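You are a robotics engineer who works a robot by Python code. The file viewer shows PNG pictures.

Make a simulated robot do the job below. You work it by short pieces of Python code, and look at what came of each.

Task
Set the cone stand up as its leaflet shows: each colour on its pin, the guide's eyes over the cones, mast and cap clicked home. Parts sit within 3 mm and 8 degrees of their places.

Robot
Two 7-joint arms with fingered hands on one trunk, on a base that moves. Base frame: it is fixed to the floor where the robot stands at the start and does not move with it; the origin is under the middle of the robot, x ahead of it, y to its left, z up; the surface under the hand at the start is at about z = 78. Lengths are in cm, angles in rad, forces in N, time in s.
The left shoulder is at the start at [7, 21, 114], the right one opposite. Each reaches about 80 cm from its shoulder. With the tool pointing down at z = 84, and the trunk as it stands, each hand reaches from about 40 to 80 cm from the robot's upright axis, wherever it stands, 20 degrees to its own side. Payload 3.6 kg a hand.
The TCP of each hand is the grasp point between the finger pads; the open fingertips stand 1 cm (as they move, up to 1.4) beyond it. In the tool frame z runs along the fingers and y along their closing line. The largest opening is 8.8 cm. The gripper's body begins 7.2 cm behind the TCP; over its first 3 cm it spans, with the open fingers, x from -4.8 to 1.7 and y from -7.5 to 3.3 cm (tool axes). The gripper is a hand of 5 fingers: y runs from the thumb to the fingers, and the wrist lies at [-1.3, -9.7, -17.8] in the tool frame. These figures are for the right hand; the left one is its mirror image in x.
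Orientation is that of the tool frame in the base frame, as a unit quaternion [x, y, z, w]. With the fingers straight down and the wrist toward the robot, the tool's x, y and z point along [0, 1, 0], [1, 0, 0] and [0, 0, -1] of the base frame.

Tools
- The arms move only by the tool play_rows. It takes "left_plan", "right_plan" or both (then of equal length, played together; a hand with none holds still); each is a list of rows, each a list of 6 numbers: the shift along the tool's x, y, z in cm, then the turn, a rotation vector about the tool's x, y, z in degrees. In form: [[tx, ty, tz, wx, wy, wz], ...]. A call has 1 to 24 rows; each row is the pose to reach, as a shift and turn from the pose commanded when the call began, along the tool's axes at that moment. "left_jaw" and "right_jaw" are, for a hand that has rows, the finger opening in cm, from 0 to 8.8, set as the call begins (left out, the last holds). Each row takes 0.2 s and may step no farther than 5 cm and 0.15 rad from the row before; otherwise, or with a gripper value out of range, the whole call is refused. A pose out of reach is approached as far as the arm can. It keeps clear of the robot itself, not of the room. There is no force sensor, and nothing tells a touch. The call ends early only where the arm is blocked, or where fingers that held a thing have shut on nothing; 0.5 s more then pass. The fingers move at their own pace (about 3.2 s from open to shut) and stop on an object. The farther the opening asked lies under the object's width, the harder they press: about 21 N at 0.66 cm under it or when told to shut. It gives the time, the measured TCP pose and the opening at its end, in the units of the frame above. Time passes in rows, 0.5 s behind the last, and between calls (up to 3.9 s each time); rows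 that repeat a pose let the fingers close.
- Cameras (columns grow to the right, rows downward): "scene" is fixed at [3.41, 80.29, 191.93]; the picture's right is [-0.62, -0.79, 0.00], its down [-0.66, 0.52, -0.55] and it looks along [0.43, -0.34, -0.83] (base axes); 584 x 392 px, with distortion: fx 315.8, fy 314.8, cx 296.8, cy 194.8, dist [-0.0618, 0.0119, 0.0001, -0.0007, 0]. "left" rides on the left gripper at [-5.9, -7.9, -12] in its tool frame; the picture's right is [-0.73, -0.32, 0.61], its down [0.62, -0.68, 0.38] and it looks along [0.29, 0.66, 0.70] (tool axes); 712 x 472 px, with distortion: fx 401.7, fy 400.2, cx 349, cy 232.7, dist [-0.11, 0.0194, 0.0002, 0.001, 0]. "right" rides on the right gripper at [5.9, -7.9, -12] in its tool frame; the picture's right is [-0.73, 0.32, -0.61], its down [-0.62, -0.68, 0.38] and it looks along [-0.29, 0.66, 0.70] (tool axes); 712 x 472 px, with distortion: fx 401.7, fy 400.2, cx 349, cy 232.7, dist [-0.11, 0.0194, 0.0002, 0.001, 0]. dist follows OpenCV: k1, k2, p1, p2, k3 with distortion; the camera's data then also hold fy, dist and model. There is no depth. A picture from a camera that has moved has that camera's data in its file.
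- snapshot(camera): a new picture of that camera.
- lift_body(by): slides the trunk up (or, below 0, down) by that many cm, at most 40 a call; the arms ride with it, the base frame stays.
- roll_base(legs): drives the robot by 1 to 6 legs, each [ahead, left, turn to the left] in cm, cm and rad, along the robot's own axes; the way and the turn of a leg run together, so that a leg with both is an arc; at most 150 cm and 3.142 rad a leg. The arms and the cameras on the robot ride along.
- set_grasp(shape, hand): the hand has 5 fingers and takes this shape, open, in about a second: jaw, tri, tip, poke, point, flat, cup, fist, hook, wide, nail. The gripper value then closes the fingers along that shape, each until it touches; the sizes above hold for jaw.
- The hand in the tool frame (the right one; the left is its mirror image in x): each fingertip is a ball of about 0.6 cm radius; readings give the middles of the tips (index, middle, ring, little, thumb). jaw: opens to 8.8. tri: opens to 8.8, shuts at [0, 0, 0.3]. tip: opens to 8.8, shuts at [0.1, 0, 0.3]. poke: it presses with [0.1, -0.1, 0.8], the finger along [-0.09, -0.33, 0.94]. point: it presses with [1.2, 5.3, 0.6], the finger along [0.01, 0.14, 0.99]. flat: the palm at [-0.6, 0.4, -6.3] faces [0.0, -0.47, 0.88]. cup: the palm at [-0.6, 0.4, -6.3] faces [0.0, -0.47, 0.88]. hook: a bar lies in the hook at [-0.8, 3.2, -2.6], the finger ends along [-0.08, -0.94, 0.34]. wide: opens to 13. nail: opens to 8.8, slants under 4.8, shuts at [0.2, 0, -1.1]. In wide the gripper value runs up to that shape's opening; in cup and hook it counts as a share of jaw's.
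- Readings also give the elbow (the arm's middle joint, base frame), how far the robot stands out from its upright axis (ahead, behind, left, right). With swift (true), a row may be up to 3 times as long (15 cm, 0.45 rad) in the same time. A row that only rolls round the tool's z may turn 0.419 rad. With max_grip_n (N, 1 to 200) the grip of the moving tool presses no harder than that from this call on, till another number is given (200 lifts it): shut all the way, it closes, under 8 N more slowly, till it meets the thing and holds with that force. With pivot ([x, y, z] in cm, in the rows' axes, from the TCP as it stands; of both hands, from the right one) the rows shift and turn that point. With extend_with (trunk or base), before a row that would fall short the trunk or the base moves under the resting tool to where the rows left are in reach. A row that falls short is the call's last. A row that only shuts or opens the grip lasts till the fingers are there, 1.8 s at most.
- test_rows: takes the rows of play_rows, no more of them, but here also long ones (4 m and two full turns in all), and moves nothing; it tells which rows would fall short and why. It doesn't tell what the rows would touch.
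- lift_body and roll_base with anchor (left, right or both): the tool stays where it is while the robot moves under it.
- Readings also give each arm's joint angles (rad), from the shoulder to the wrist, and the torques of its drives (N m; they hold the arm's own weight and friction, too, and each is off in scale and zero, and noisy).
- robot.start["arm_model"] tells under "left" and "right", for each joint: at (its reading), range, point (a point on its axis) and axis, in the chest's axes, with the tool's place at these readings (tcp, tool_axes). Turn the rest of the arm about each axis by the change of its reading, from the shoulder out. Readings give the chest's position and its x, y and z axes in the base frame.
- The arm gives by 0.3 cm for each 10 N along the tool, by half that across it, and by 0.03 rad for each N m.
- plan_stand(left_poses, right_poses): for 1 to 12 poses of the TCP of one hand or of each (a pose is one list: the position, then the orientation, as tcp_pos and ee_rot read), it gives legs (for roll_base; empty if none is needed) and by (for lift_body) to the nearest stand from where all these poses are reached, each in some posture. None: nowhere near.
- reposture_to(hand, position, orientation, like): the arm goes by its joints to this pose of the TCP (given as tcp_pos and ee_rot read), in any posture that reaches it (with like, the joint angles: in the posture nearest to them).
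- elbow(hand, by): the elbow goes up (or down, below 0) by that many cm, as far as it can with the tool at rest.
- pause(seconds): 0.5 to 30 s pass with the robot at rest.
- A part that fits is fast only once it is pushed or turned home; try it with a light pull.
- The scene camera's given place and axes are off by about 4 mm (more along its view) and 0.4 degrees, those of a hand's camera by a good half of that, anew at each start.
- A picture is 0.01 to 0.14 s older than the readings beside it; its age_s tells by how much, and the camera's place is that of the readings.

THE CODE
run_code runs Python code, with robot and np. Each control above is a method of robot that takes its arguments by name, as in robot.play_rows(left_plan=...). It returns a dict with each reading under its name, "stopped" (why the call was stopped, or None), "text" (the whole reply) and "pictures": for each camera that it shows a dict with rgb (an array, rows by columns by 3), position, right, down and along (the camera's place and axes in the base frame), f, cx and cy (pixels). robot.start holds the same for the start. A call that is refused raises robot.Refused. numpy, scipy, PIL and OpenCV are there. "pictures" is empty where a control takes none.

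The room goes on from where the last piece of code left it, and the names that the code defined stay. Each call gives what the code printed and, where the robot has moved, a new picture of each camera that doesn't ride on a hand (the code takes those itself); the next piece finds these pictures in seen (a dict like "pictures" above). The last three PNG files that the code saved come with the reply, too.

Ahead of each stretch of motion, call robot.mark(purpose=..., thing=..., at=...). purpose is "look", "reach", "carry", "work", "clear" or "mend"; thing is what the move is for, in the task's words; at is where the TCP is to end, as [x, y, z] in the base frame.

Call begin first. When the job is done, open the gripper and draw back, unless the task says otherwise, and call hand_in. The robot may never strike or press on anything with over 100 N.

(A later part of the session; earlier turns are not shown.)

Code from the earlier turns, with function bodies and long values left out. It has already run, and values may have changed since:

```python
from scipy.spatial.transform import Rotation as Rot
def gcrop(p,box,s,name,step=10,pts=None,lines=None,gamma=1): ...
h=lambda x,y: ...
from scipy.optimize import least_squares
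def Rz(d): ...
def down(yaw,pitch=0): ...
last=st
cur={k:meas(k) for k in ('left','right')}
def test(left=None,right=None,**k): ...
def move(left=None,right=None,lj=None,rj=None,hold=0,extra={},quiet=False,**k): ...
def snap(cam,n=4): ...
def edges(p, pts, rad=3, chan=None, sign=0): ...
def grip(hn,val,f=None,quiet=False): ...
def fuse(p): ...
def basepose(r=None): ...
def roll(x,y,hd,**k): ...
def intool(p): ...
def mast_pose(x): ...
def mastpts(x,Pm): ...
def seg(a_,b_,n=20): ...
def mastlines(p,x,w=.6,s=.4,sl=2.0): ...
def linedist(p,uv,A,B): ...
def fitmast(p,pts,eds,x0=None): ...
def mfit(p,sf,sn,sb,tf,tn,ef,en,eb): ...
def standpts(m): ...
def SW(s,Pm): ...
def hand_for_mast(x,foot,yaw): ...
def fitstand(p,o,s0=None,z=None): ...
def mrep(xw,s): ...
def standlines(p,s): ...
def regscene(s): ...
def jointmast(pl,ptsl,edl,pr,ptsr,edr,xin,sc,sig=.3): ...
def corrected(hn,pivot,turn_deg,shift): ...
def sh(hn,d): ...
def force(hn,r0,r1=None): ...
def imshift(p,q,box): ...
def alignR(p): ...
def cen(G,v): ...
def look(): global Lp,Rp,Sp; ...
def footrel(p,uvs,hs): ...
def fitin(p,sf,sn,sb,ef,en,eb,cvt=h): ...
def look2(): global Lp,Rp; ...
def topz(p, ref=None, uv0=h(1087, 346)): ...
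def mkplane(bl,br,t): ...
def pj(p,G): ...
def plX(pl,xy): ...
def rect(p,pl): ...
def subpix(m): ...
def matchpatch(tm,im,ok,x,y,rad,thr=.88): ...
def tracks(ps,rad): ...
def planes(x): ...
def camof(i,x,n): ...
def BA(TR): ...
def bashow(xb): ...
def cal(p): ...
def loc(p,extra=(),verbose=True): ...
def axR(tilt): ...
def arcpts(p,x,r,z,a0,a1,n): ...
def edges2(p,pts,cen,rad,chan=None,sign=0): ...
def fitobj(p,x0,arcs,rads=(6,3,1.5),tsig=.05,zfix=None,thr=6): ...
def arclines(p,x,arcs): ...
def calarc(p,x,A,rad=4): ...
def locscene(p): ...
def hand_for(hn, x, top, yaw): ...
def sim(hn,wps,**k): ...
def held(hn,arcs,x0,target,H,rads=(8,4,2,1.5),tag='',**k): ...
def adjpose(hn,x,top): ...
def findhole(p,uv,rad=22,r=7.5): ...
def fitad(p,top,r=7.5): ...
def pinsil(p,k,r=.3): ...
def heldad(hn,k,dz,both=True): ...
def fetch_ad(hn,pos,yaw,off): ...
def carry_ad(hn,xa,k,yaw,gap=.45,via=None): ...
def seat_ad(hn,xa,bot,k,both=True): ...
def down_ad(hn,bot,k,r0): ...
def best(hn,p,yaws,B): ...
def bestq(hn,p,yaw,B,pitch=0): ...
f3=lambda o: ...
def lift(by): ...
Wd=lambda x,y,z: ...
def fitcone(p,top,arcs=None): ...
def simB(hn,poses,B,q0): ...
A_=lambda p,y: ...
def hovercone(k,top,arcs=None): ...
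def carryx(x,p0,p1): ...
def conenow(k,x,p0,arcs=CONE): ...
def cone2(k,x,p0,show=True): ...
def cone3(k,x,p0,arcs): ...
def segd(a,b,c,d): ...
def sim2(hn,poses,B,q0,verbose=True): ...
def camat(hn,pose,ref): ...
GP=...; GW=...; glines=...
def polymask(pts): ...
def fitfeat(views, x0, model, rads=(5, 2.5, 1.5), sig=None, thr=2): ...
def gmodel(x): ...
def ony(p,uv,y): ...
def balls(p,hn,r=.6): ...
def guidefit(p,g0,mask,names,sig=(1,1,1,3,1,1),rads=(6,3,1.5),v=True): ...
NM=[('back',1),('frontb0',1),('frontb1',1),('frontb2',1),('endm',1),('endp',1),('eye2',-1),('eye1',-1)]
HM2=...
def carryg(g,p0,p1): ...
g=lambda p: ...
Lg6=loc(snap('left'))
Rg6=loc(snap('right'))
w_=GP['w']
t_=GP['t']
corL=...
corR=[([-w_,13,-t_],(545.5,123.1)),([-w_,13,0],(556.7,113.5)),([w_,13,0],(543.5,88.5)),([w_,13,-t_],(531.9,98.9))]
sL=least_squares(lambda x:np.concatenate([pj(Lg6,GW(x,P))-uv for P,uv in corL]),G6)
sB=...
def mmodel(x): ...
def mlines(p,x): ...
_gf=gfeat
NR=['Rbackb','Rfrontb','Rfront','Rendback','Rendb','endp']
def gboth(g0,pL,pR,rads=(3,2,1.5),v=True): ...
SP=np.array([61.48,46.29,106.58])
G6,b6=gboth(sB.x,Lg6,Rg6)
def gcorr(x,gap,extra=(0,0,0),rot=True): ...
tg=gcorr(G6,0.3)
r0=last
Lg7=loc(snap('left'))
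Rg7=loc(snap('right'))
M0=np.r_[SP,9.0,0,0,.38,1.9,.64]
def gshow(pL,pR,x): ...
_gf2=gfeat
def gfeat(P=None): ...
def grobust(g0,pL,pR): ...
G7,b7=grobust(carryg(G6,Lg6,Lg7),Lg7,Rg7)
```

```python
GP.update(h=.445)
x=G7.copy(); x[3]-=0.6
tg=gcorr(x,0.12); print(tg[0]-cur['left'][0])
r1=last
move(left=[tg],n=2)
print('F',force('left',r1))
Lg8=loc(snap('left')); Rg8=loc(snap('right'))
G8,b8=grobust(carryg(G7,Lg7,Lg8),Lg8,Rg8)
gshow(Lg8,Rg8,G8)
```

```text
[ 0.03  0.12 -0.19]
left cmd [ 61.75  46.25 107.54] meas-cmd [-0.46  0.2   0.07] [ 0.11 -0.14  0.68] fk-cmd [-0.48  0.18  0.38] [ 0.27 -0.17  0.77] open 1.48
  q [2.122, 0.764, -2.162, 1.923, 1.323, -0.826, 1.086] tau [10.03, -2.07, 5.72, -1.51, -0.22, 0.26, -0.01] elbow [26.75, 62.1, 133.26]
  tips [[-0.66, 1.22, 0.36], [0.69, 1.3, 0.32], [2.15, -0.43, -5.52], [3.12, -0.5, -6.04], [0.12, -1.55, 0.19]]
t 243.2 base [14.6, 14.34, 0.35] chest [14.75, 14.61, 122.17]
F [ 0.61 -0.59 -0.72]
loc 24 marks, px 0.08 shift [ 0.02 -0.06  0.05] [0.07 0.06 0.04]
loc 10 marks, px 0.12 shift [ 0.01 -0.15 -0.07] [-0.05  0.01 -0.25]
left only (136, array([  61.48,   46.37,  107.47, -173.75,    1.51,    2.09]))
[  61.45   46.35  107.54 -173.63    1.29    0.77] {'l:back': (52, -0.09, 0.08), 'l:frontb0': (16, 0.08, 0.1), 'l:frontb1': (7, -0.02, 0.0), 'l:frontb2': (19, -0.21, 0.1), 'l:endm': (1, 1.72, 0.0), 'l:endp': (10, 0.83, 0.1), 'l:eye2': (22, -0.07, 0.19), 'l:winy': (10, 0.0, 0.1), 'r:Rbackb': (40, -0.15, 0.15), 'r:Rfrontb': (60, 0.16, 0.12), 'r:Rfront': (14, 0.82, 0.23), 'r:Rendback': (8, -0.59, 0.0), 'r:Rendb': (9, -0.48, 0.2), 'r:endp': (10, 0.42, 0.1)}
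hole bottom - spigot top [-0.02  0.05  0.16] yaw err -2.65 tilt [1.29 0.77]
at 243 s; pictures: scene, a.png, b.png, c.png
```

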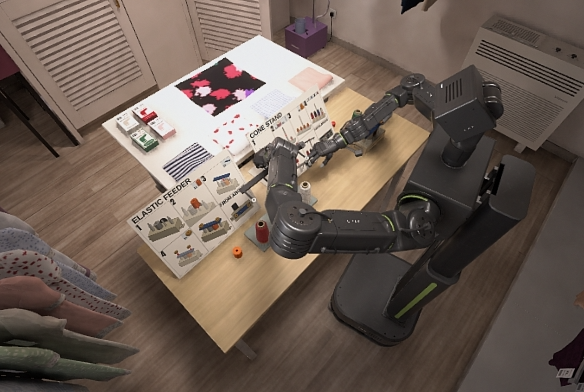

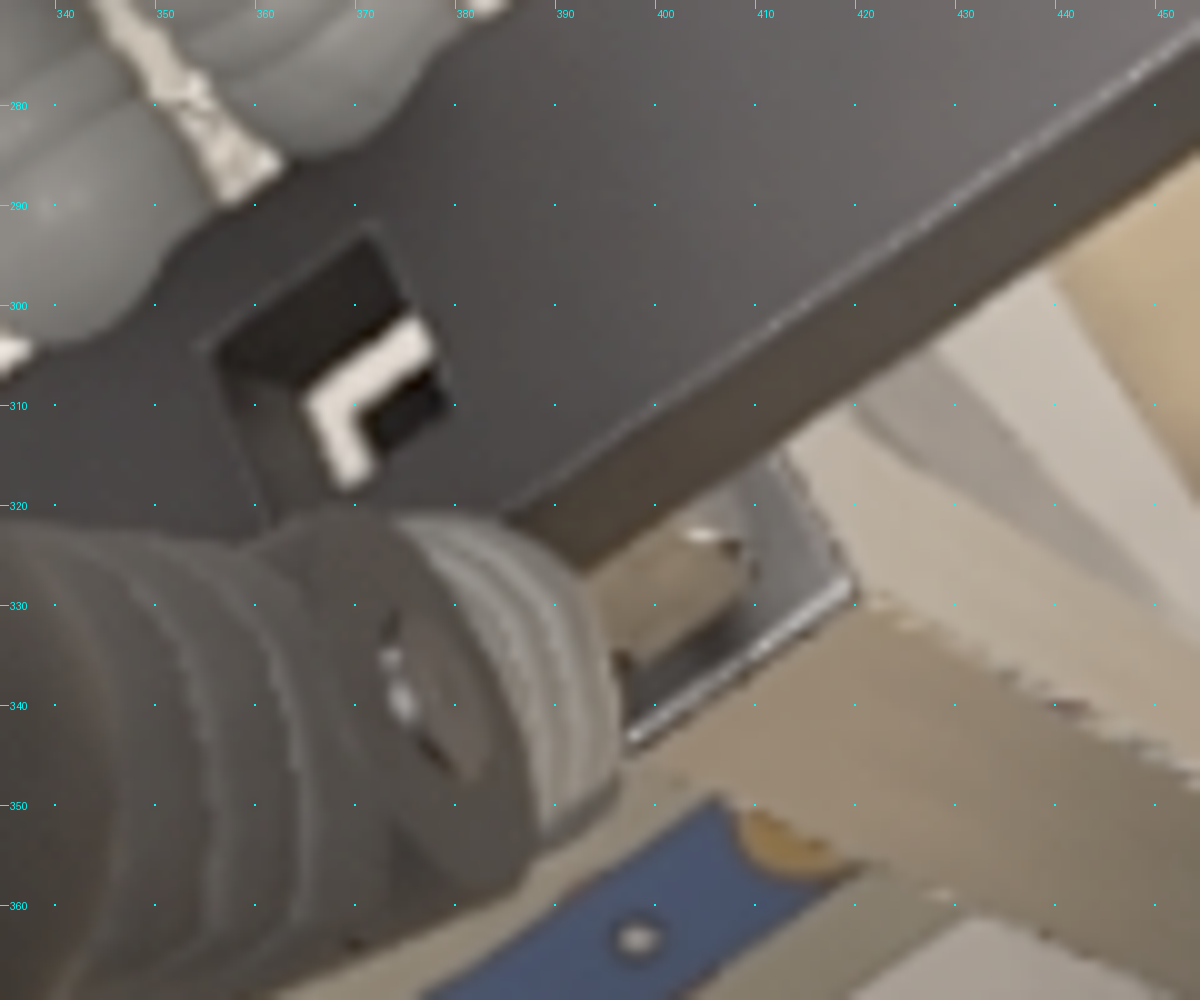

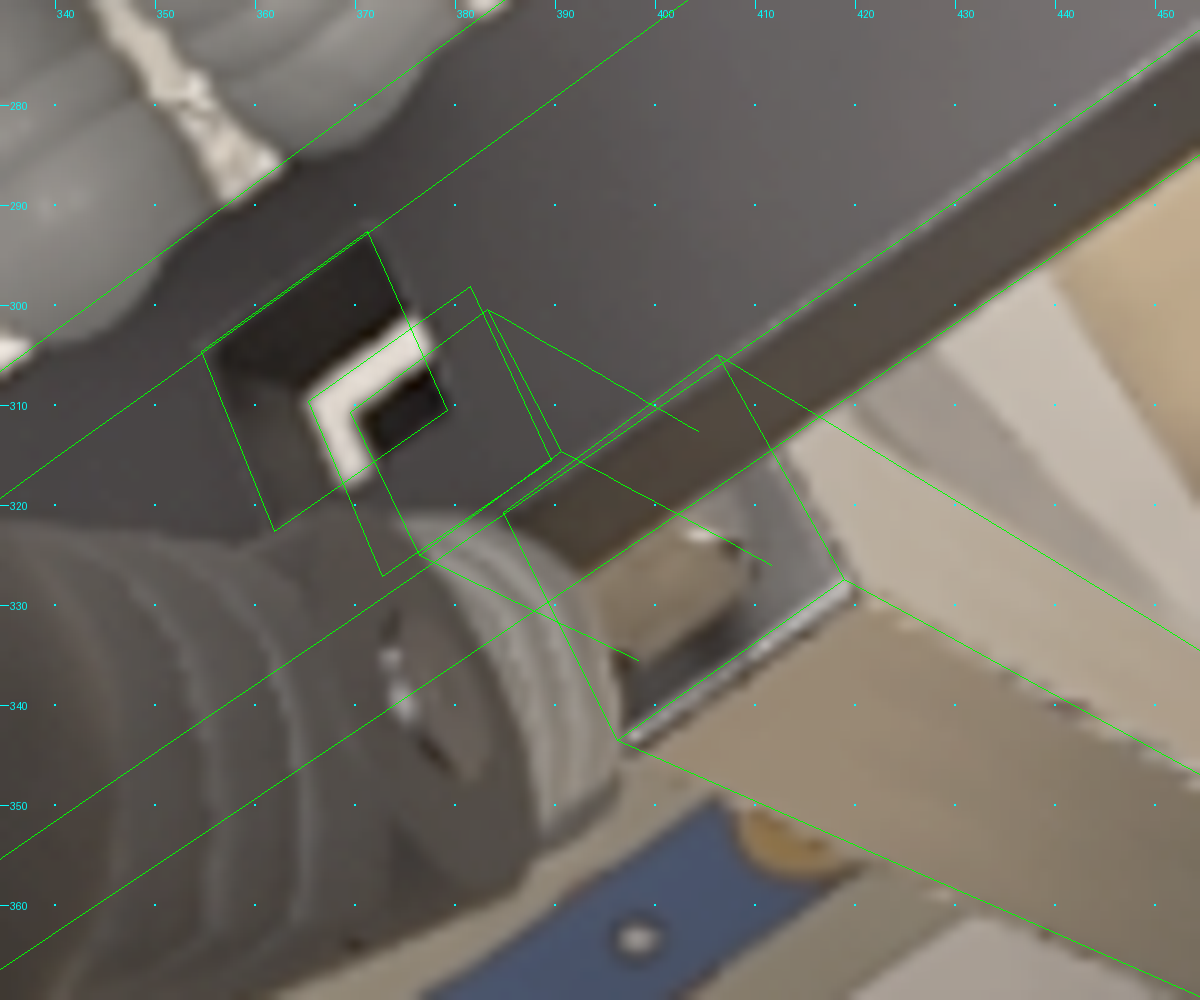

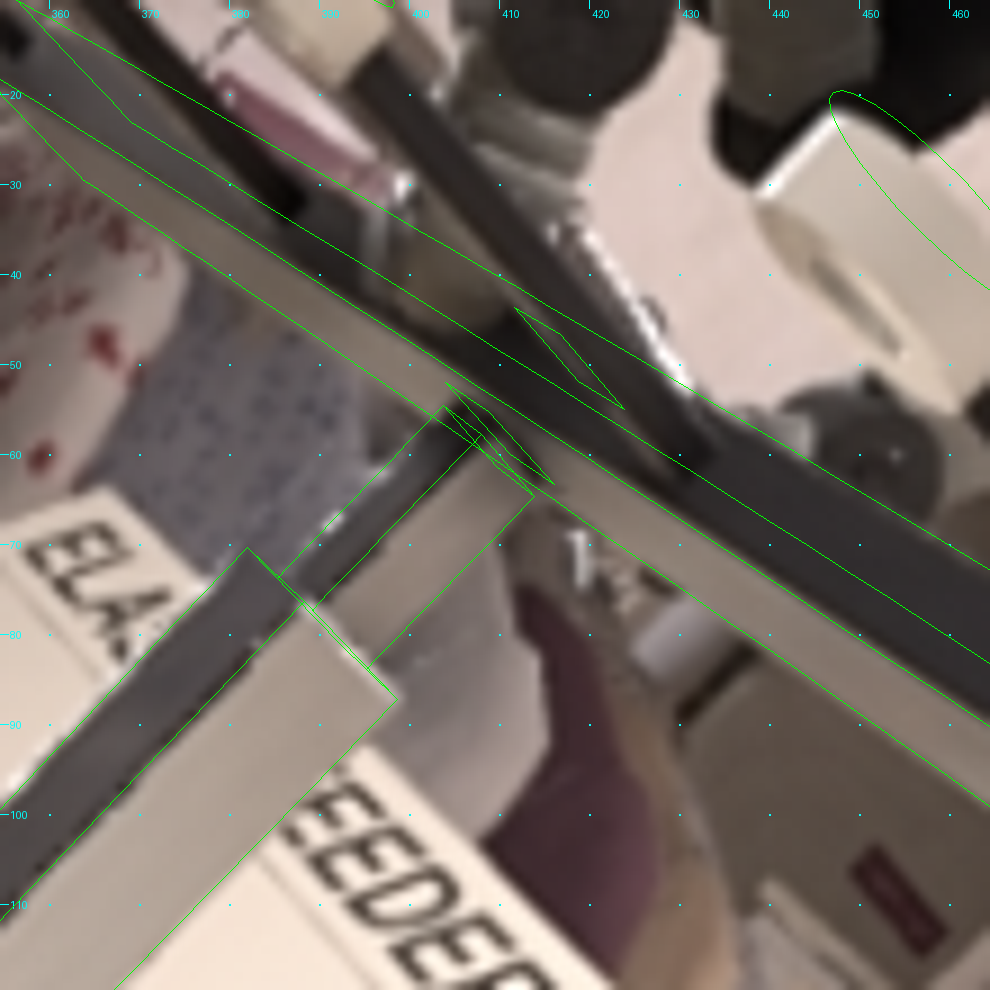

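```python
turn=Rz(-171)@np.array([-0.7,0,0])+[0,0,1.4]
tg=corrected('left',b8,turn,[0.02,-0.04,-0.05])
r1=last
move(left=[tg,(tg[0]+[0,0,-0.55],tg[1])],n=4,blend=0)
print('F',force('left',r1))
Lg9=loc(snap('left')); Rg9=loc(snap('right'))
G9,b9=grobust(carryg(G8,Lg8,Lg9),Lg9,Rg9)
gshow(Lg9,Rg9,G9); gcrop(Rg9,(330,0,570,170),6,'c.png',20)
```

```text
left cmd [ 61.77  46.2  106.94] meas-cmd [-0.47  0.17  0.23] [ 0.06 -0.18  0.34] fk-cmd [-0.53  0.19  0.44] [ 0.3  -0.12  0.31] open 1.49
  q [2.114, 0.754, -2.166, 1.93, 1.29, -0.84, 1.127] tau [10.0, -3.0, 5.65, -1.34, -0.43, 0.23, 0.01] elbow [27.19, 61.99, 133.05]
  tips [[-0.75, 1.34, 0.35], [0.69, 1.3, 0.32], [2.15, -0.43, -5.52], [3.12, -0.5, -6.04], [0.01, -1.45, 0.15]]
t 244.3 base [14.6, 14.34, 0.35] chest [14.76, 14.61, 122.17]
F [ 1.07  0.25 -0.61]
loc 22 marks, px 0.07 shift [ 0.01 -0.02  0.02] [0.03 0.   0.05]
loc 10 marks, px 0.11 shift [ 0.   -0.16 -0.07] [-0.04  0.01 -0.26]
left only (138, array([  61.46,   46.28,  106.92, -172.21,    1.01,    2.  ]))
[  61.45   46.23  106.98 -172.26    1.05    0.23] {'l:back': (53, -0.19, 0.1), 'l:frontb0': (16, -0.03, 0.1), 'l:frontb1': (7, -0.02, 0.1), 'l:frontb2': (20, -0.02, 0.0), 'l:endm': (10, 0.36, 0.07), 'l:endp': (1, -0.13, 0.0), 'l:eye2': (23, -0.15, 0.32), 'l:winx': (3, -1.3, 0.0), 'l:winy': (7, 0.84, 0.2), 'r:Rbackb': (38, -0.16, 0.14), 'r:Rfrontb': (60, 0.16, 0.07), 'r:Rfront': (13, 0.57, 0.1), 'r:Rendback': (8, 0.39, 0.09), 'r:Rendb': (9, 0.1, 0.02), 'r:endp': (10, 1.11, 0.03)}
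hole bottom - spigot top [-0.03 -0.07 -0.4 ] yaw err -1.29 tilt [1.05 0.23]
at 244 s; pictures: scene, a.png, b.png, c.png
```

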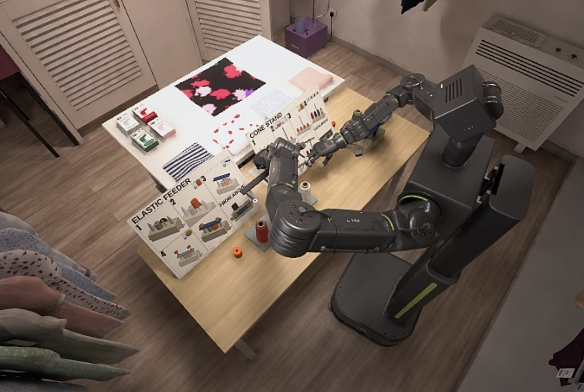

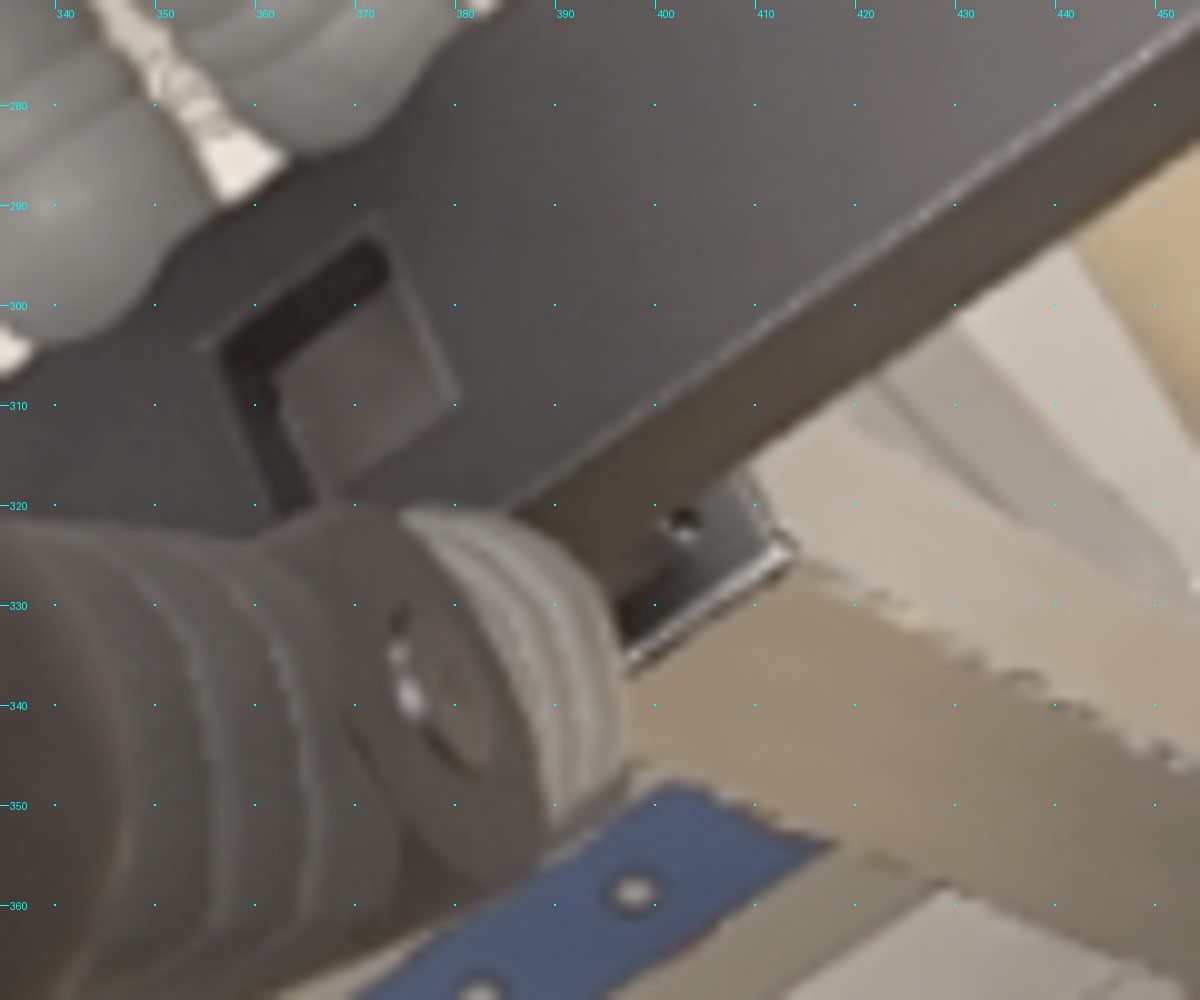

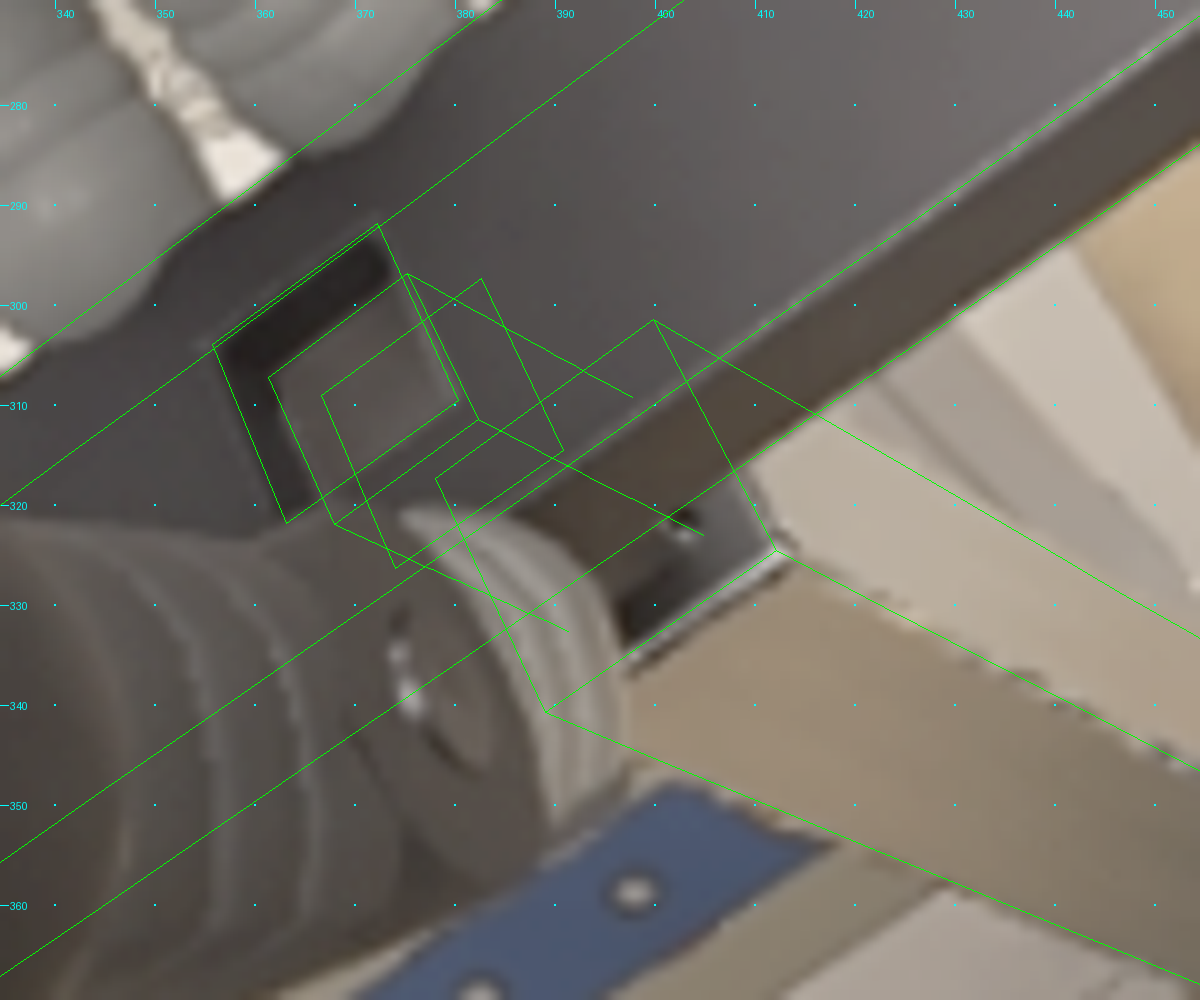

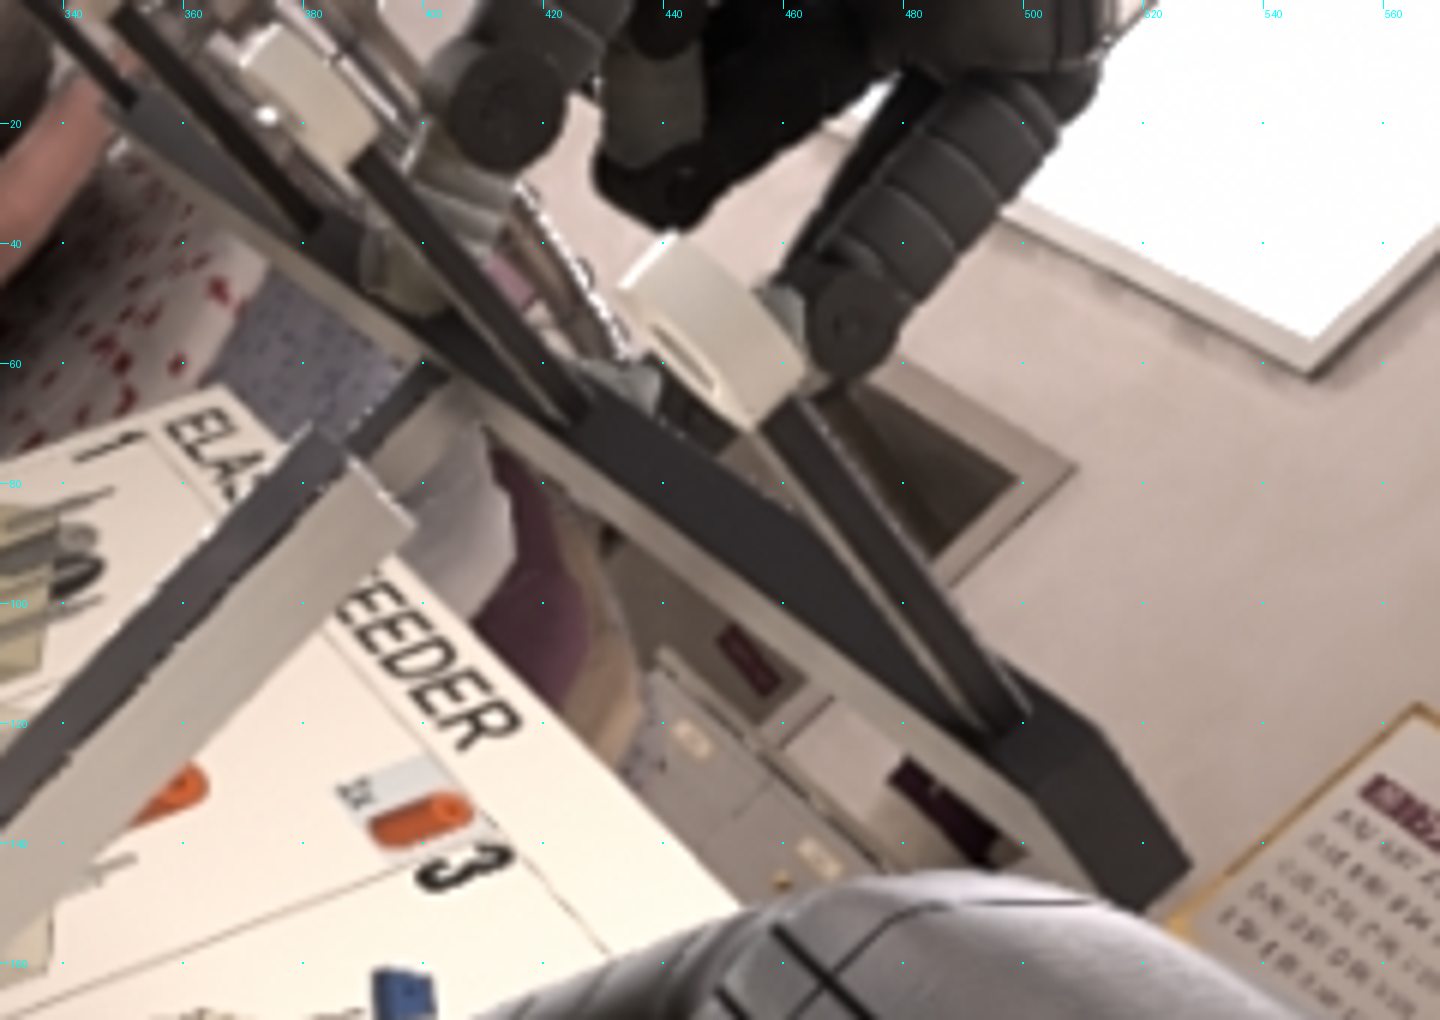

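```python
tg=corrected('left',b9,Rz(-171)@np.array([-0.5,0,0])+[0,0,0.6],[0.02,0.07,-1.58])
r1=last
move(left=[tg],v=0.45)
print('F',force('left',r1))
Lg10=loc(snap('left')); Rg10=loc(snap('right'))
G10,b10=grobust(carryg(G9,Lg9,Lg10),Lg10,Rg10)
gcrop(Lg10,(0,0,712,472),2,'a.png',50,lines=glines(Lg10,G10)); gcrop(Rg10,(320,0,560,170),6,'c.png',20)
```

```text
left cmd [ 61.79  46.26 105.36] meas-cmd [-0.44  0.23  0.13] [-0.02 -0.3   0.55] fk-cmd [-0.55  0.15  0.41] [ 0.11 -0.34  0.61] open 1.52
  q [2.08, 0.749, -2.175, 1.932, 1.227, -0.834, 1.18] tau [9.41, -1.25, 5.21, -1.4, -0.39, 0.05, -0.09] elbow [27.75, 61.9, 132.16]
  tips [[-0.67, 1.23, 0.29], [0.69, 1.3, 0.32], [2.15, -0.43, -5.52], [3.12, -0.5, -6.04], [-0.01, -1.61, 0.19]]
t 245.9 base [14.6, 14.34, 0.35] chest [14.65, 14.44, 122.1]
F [-0.95  0.94 -0.26]
loc 19 marks, px 0.08 shift [ 0.02 -0.06  0.08] [ 0.    0.01 -0.04]
loc 10 marks, px 0.14 shift [-0.   -0.15 -0.07] [-0.04  0.01 -0.25]
left only (139, array([  61.5 ,   46.37,  105.44, -170.86,    0.87,    1.97]))
[  61.48   46.31  105.52 -171.01    1.09    0.29] {'l:back': (52, -0.1, 0.13), 'l:frontb0': (18, -0.09, 0.1), 'l:frontb1': (8, -0.15, 0.05), 'l:frontb2': (20, -0.08, 0.05), 'l:endm': (10, -0.14, 0.09), 'l:eye2': (23, 0.09, 0.13), 'l:winx': (3, 0.97, 0.4), 'l:winy': (7, 0.67, 0.2), 'r:Rbackb': (15, -0.48, 0.21), 'r:Rfrontb': (57, -0.03, 0.12), 'r:Rfront': (7, -0.25, 0.39), 'r:Rendback': (1, 0.46, 0.0), 'r:Rendb': (5, 0.3, 0.58), 'r:endp': (7, -0.74, 0.38)}
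hole bottom - spigot top [ 0.    0.01 -1.86] yaw err -0.03 tilt [1.09 0.29]
at 246 s; pictures: scene, a.png, c.png
```

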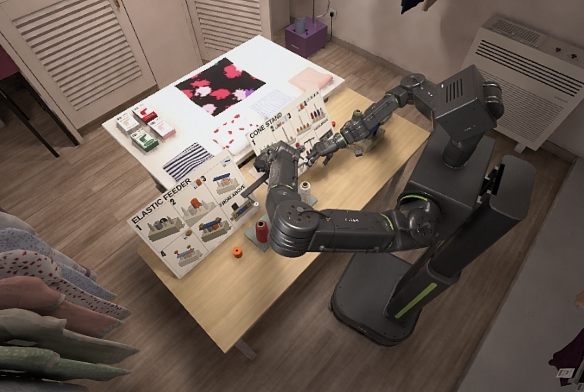

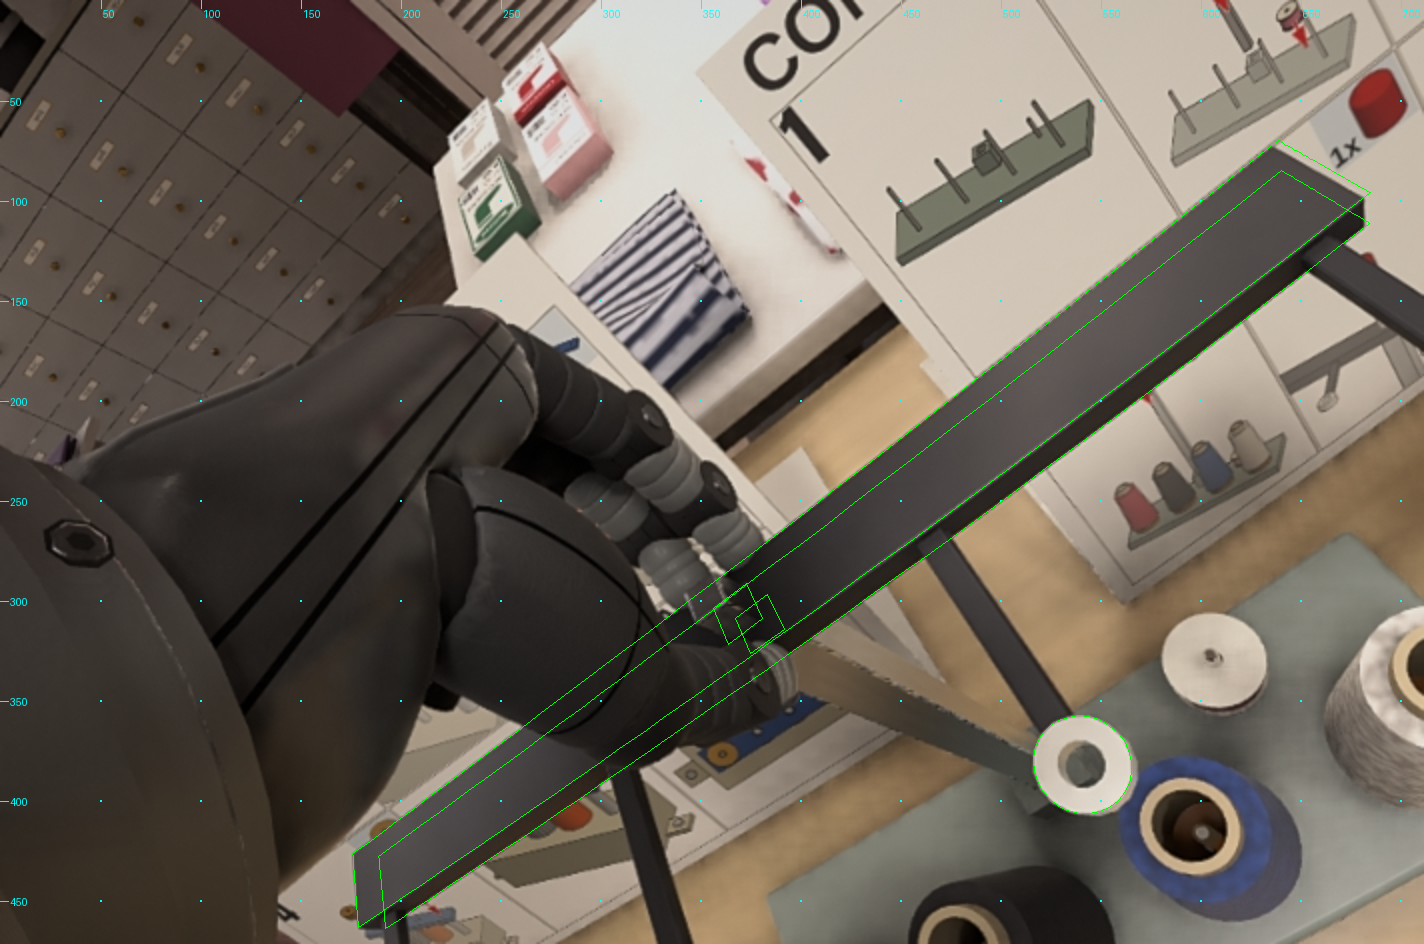

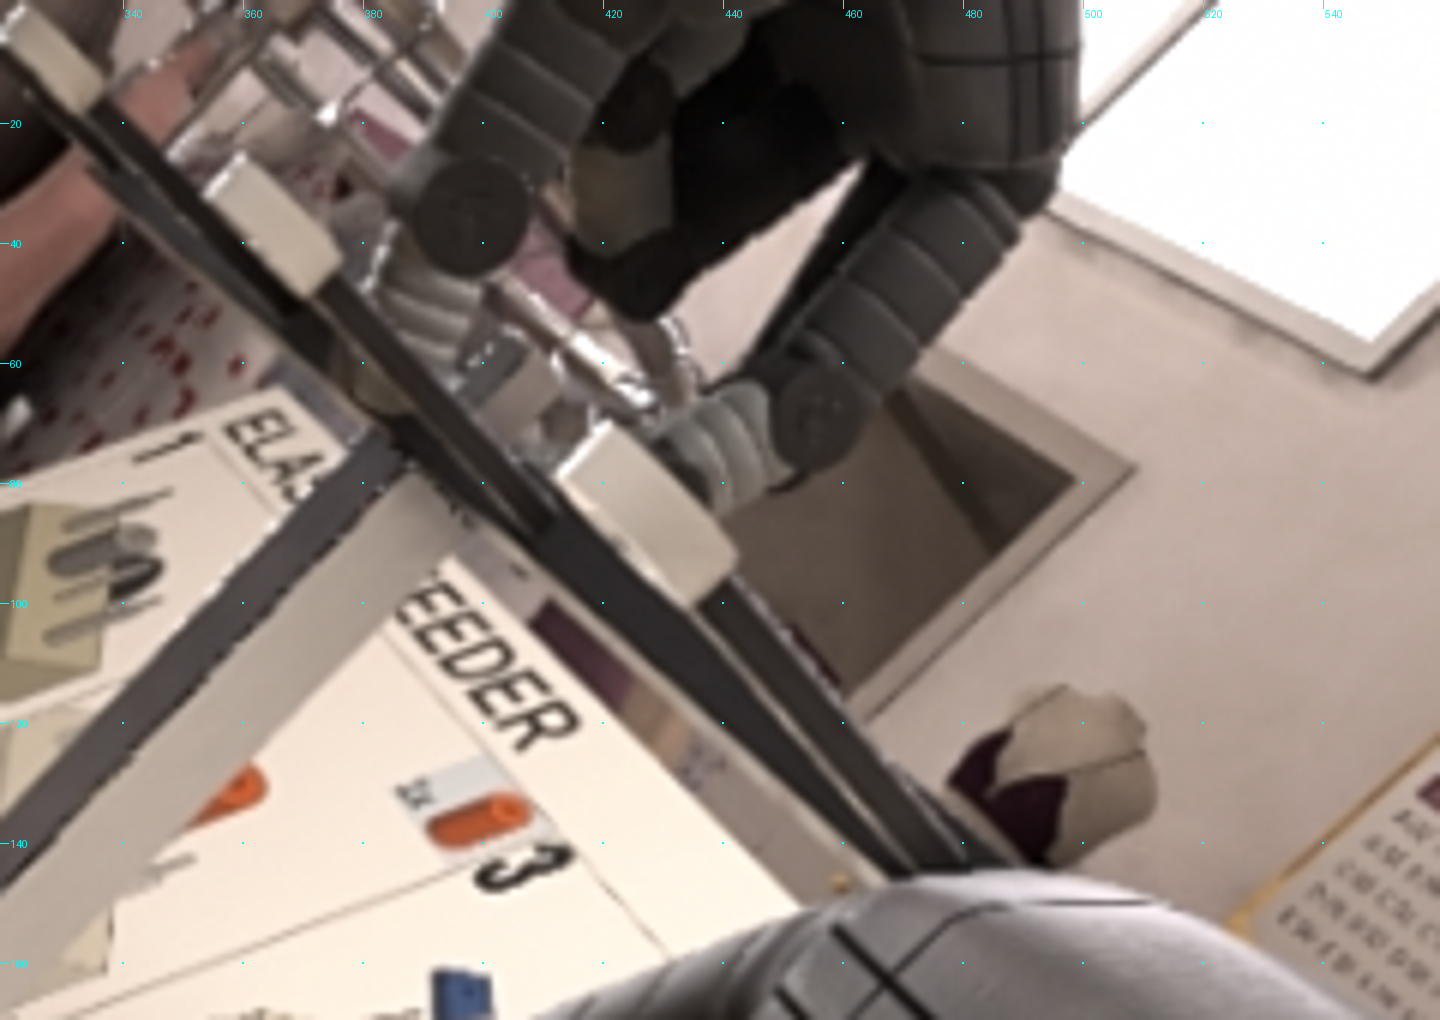

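```python
move(left=[sh('left',[0,0,-0.14])],n=1,quiet=True); print('F',force('left',r1))
robot.mark(purpose='clear',thing='guide',at=[47,58,102])
grip('left',4.0)
Lg11=loc(snap('left')); Rg11=loc(snap('right'))
G11,b11=grobust(np.r_[G10[:4],0,0],Lg11,Rg11)
gcrop(Lg11,(0,0,712,472),2,'a.png',50,lines=glines(Lg11,G11)); gcrop(Rg11,(320,0,560,170),6,'c.png',20)
c=cur['left'][0]
for pos,yw,pt in (([46,56,101.5],-45,28),([48,62,101.5],-58,28),([51,66,101.5],-68,28),([47,50,101.5],-30,28)):
    q=camat('left',(np.array(pos,float),down(yw,pt)),Lg11); d=SP-q['position']
    print(pos,yw,pt,'uv',pj(q,SP).round(),'cam',q['position'].round(1),'dist',np.linalg.norm(d).round(),'az',np.degrees(np.arctan2(d[1],d[0])).round())
    wps=[(c+[0,0,4.5],cur['left'][1]),(np.array([pos[0]+2,pos[1]-2,110.]),down(yw*.7,pt*.5)),(np.array(pos,float),down(yw,pt))]
    r=test(left=wps,blend=1.5); sim2('left',[cur['left']]+wps,(14.6,14.5,20,122),last['left_joint angles'])
```

```text
F [-0.11  1.16 -2.01]
left cmd [ 61.79  46.26 105.22] meas-cmd [-0.45  0.42  0.15] [-0.26 -0.4   0.47] fk-cmd [-0.43  0.18  0.34] [-0.03 -0.32  0.53] open 3.94
  q [2.077, 0.75, -2.175, 1.932, 1.225, -0.831, 1.18] tau [10.18, -2.2, 5.84, -1.14, -0.27, 0.13, -0.05] elbow [27.53, 62.08, 132.32]
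  tips [[-0.83, 2.61, 0.34], [0.75, 2.62, 0.27], [2.12, -0.44, -4.82], [3.06, -0.61, -5.54], [-0.03, -2.72, 0.28]]
t 247.7 base [14.6, 14.35, 0.35] chest [14.78, 14.5, 122.04]
loc 19 marks, px 0.07 shift [ 0.02 -0.12  0.1 ] [ 0.03  0.03 -0.06]
loc 11 marks, px 0.13 shift [ 0.   -0.15 -0.08] [-0.05  0.01 -0.25]
left only (139, array([  61.5 ,   46.35,  105.43, -171.11,   -0.03,    1.71]))
[  61.44   46.26  105.53 -171.27    0.21    2.44] {'l:back': (51, 0.18, 0.09), 'l:frontb0': (16, 0.06, 0.0), 'l:frontb1': (8, 0.24, 0.0), 'l:frontb2': (20, 0.31, 0.01), 'l:endm': (8, 0.32, 0.16), 'l:endp': (1, 0.59, 0.0), 'l:eye2': (18, -0.04, 0.37), 'l:winx': (7, -0.28, 0.5), 'l:winy': (5, 0.82, 0.2), 'r:Rbackb': (37, 0.19, 0.19), 'r:Rfrontb': (58, 0.03, 0.28), 'r:Rfront': (9, -0.25, 0.8), 'r:Rendback': (4, -0.14, 0.5), 'r:Rendb': (6, -0.97, 0.3), 'r:endp': (5, -1.24, 0.19)}
hole bottom - spigot top [-0.01 -0.02 -1.85] yaw err -0.29 tilt [0.21 2.44]
[46, 56, 101.5] -45 28 uv [275. 168.] cam [ 32.4  60.8 108.9] dist 33.0 az -27.0
12 rows: every row is in reach
left fingertips at the last pose, as now bent (base frame): [[46.7, 53.9, 102.5], [47.7, 55.0, 102.5], [45.0, 59.6, 105.6], [45.4, 60.6, 106.1], [43.9, 57.7, 100.0]]
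  -> [ 61.79  46.26 109.72] err 0.0 (0.39, 6) q [ 1.96  0.8  -1.89  1.89  1.3  -1.03  1.02] elbow [ 28.  63. 130.] wrist [ 52.  47. 127.] mast 13.5 cones 27.4
  -> [ 48.  54. 110.] err 0.0 (0.38, 6) q [ 1.79  1.5  -1.7   2.1   1.95 -0.8  -0.42] elbow [  8.  67. 123.] wrist [ 37.  62. 125.] mast 17.6 cones 31.7
  -> [ 46.   56.  101.5] err 0.0 (0.16, 5) q [ 1.46  1.54 -1.76  1.89  2.7  -0.73 -1.52] elbow [  7.  66. 121.] wrist [ 35.  69. 113.] mast 29.0 cones 26.0
[48, 62, 101.5] -58 28 uv [288. 152.] cam [ 35.8  69.8 108.9] dist 35.0 az -42.0
14 rows: every row is in reach
left fingertips at the last pose, as now bent (base frame): [[48.1, 59.7, 102.5], [49.3, 60.5, 102.5], [47.7, 65.6, 105.6], [48.4, 66.5, 106.1], [46.2, 64.1, 100.0]]
  -> [ 61.79  46.26 109.72] err 0.0 (0.39, 6) q [ 1.96  0.8  -1.89  1.89  1.3  -1.03  1.02] elbow [ 28.  63. 130.] wrist [ 52.  47. 127.] mast 13.5 cones 27.4
  -> [ 50.  60. 110.] err 0.0 (0.38, 6) q [ 1.66  1.4  -1.58  1.75  2.24 -0.99 -0.88] elbow [ 11.  67. 123.] wrist [ 40.  70. 125.] mast 17.6 cones 31.5
  -> [ 48.   62.  101.5] err 0.0 (0.15, 5) q [ 1.26  1.32 -1.49  1.41  2.71 -1.2  -1.65] elbow [ 13.  67. 119.] wrist [ 40.  77. 113.] mast 31.2 cones 27.1
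[51, 66, 101.5] -68 28 uv [296. 141.] cam [ 40.4  75.8 108.9] dist 36.0 az -54.0
15 rows: left hand would fall short: row 14, 15 (row 14: joint 5, 6 at its end (1 is at the shoulder); short by 1.2 cm and 0.07 rad; no clear posture reaches the last pose from here; it does with the base 10.0 cm ahead and 0.0 to the left; it does with the tool turned by [0.244, 0.105, 0.0] rad about the base axes; with extend_with the robot looks for a place from which the rows are in reach)
left fingertips at the last pose, as now bent (base frame): [[50.6, 63.7, 102.5], [52.0, 64.2, 102.5], [51.3, 69.6, 105.6], [52.1, 70.3, 106.1], [49.6, 68.3, 100.0]]
  -> [ 61.79  46.26 109.72] err 0.0 (0.39, 6) q [ 1.96  0.8  -1.89  1.89  1.3  -1.03  1.02] elbow [ 28.  63. 130.] wrist [ 52.  47. 127.] mast 13.5 cones 27.4
  -> [ 53.  64. 110.] err 0.0 (0.21, 6) q [ 1.58  1.23 -1.5   1.4   2.34 -1.2  -1.13] elbow [ 17.  67. 122.] wrist [ 45.  75. 125.] mast 17.6 cones 31.3
  -> [ 51.   66.  101.5] err 9.3 (0.01, 6) q [ 1.42  1.03 -1.68  0.87  2.78 -1.4  -1.83] elbow [ 22.  66. 119.] wrist [ 46.  82. 113.] mast 32.6 cones 29.0
[47, 50, 101.5] -30 28 uv [267. 181.] cam [ 32.6  51.1 108.9] dist 29.0 az -10.0
11 rows: every row is in reach
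left fingertips at the last pose, as now bent (base frame): [[48.3, 48.3, 102.5], [49.0, 49.6, 102.5], [45.2, 53.4, 105.6], [45.3, 54.4, 106.1], [44.6, 51.3, 100.0]]
  -> [ 61.79  46.26 109.72] err 0.0 (0.39, 6) q [ 1.96  0.8  -1.89  1.89  1.3  -1.03  1.02] elbow [ 28.  63. 130.] wrist [ 52.  47. 127.] mast 13.5 cones 27.4
  -> [ 49.  48. 110.] err 0.0 (0.18, 4) q [ 1.87  1.42 -1.78  2.33  1.44 -0.73  0.28] elbow [ 10.  67. 124.] wrist [ 37.  54. 125.] mast 17.6 cones 31.8
  -> [ 47.   50.  101.5] err 0.0 (0.18, 4) q [ 1.51  1.58 -1.86  2.23  2.14 -0.24 -0.85] elbow [  6.  66. 121.] wrist [ 33.  60. 113.] mast 25.9 cones 25.4
at 248 s; pictures: scene, a.png, c.png
```

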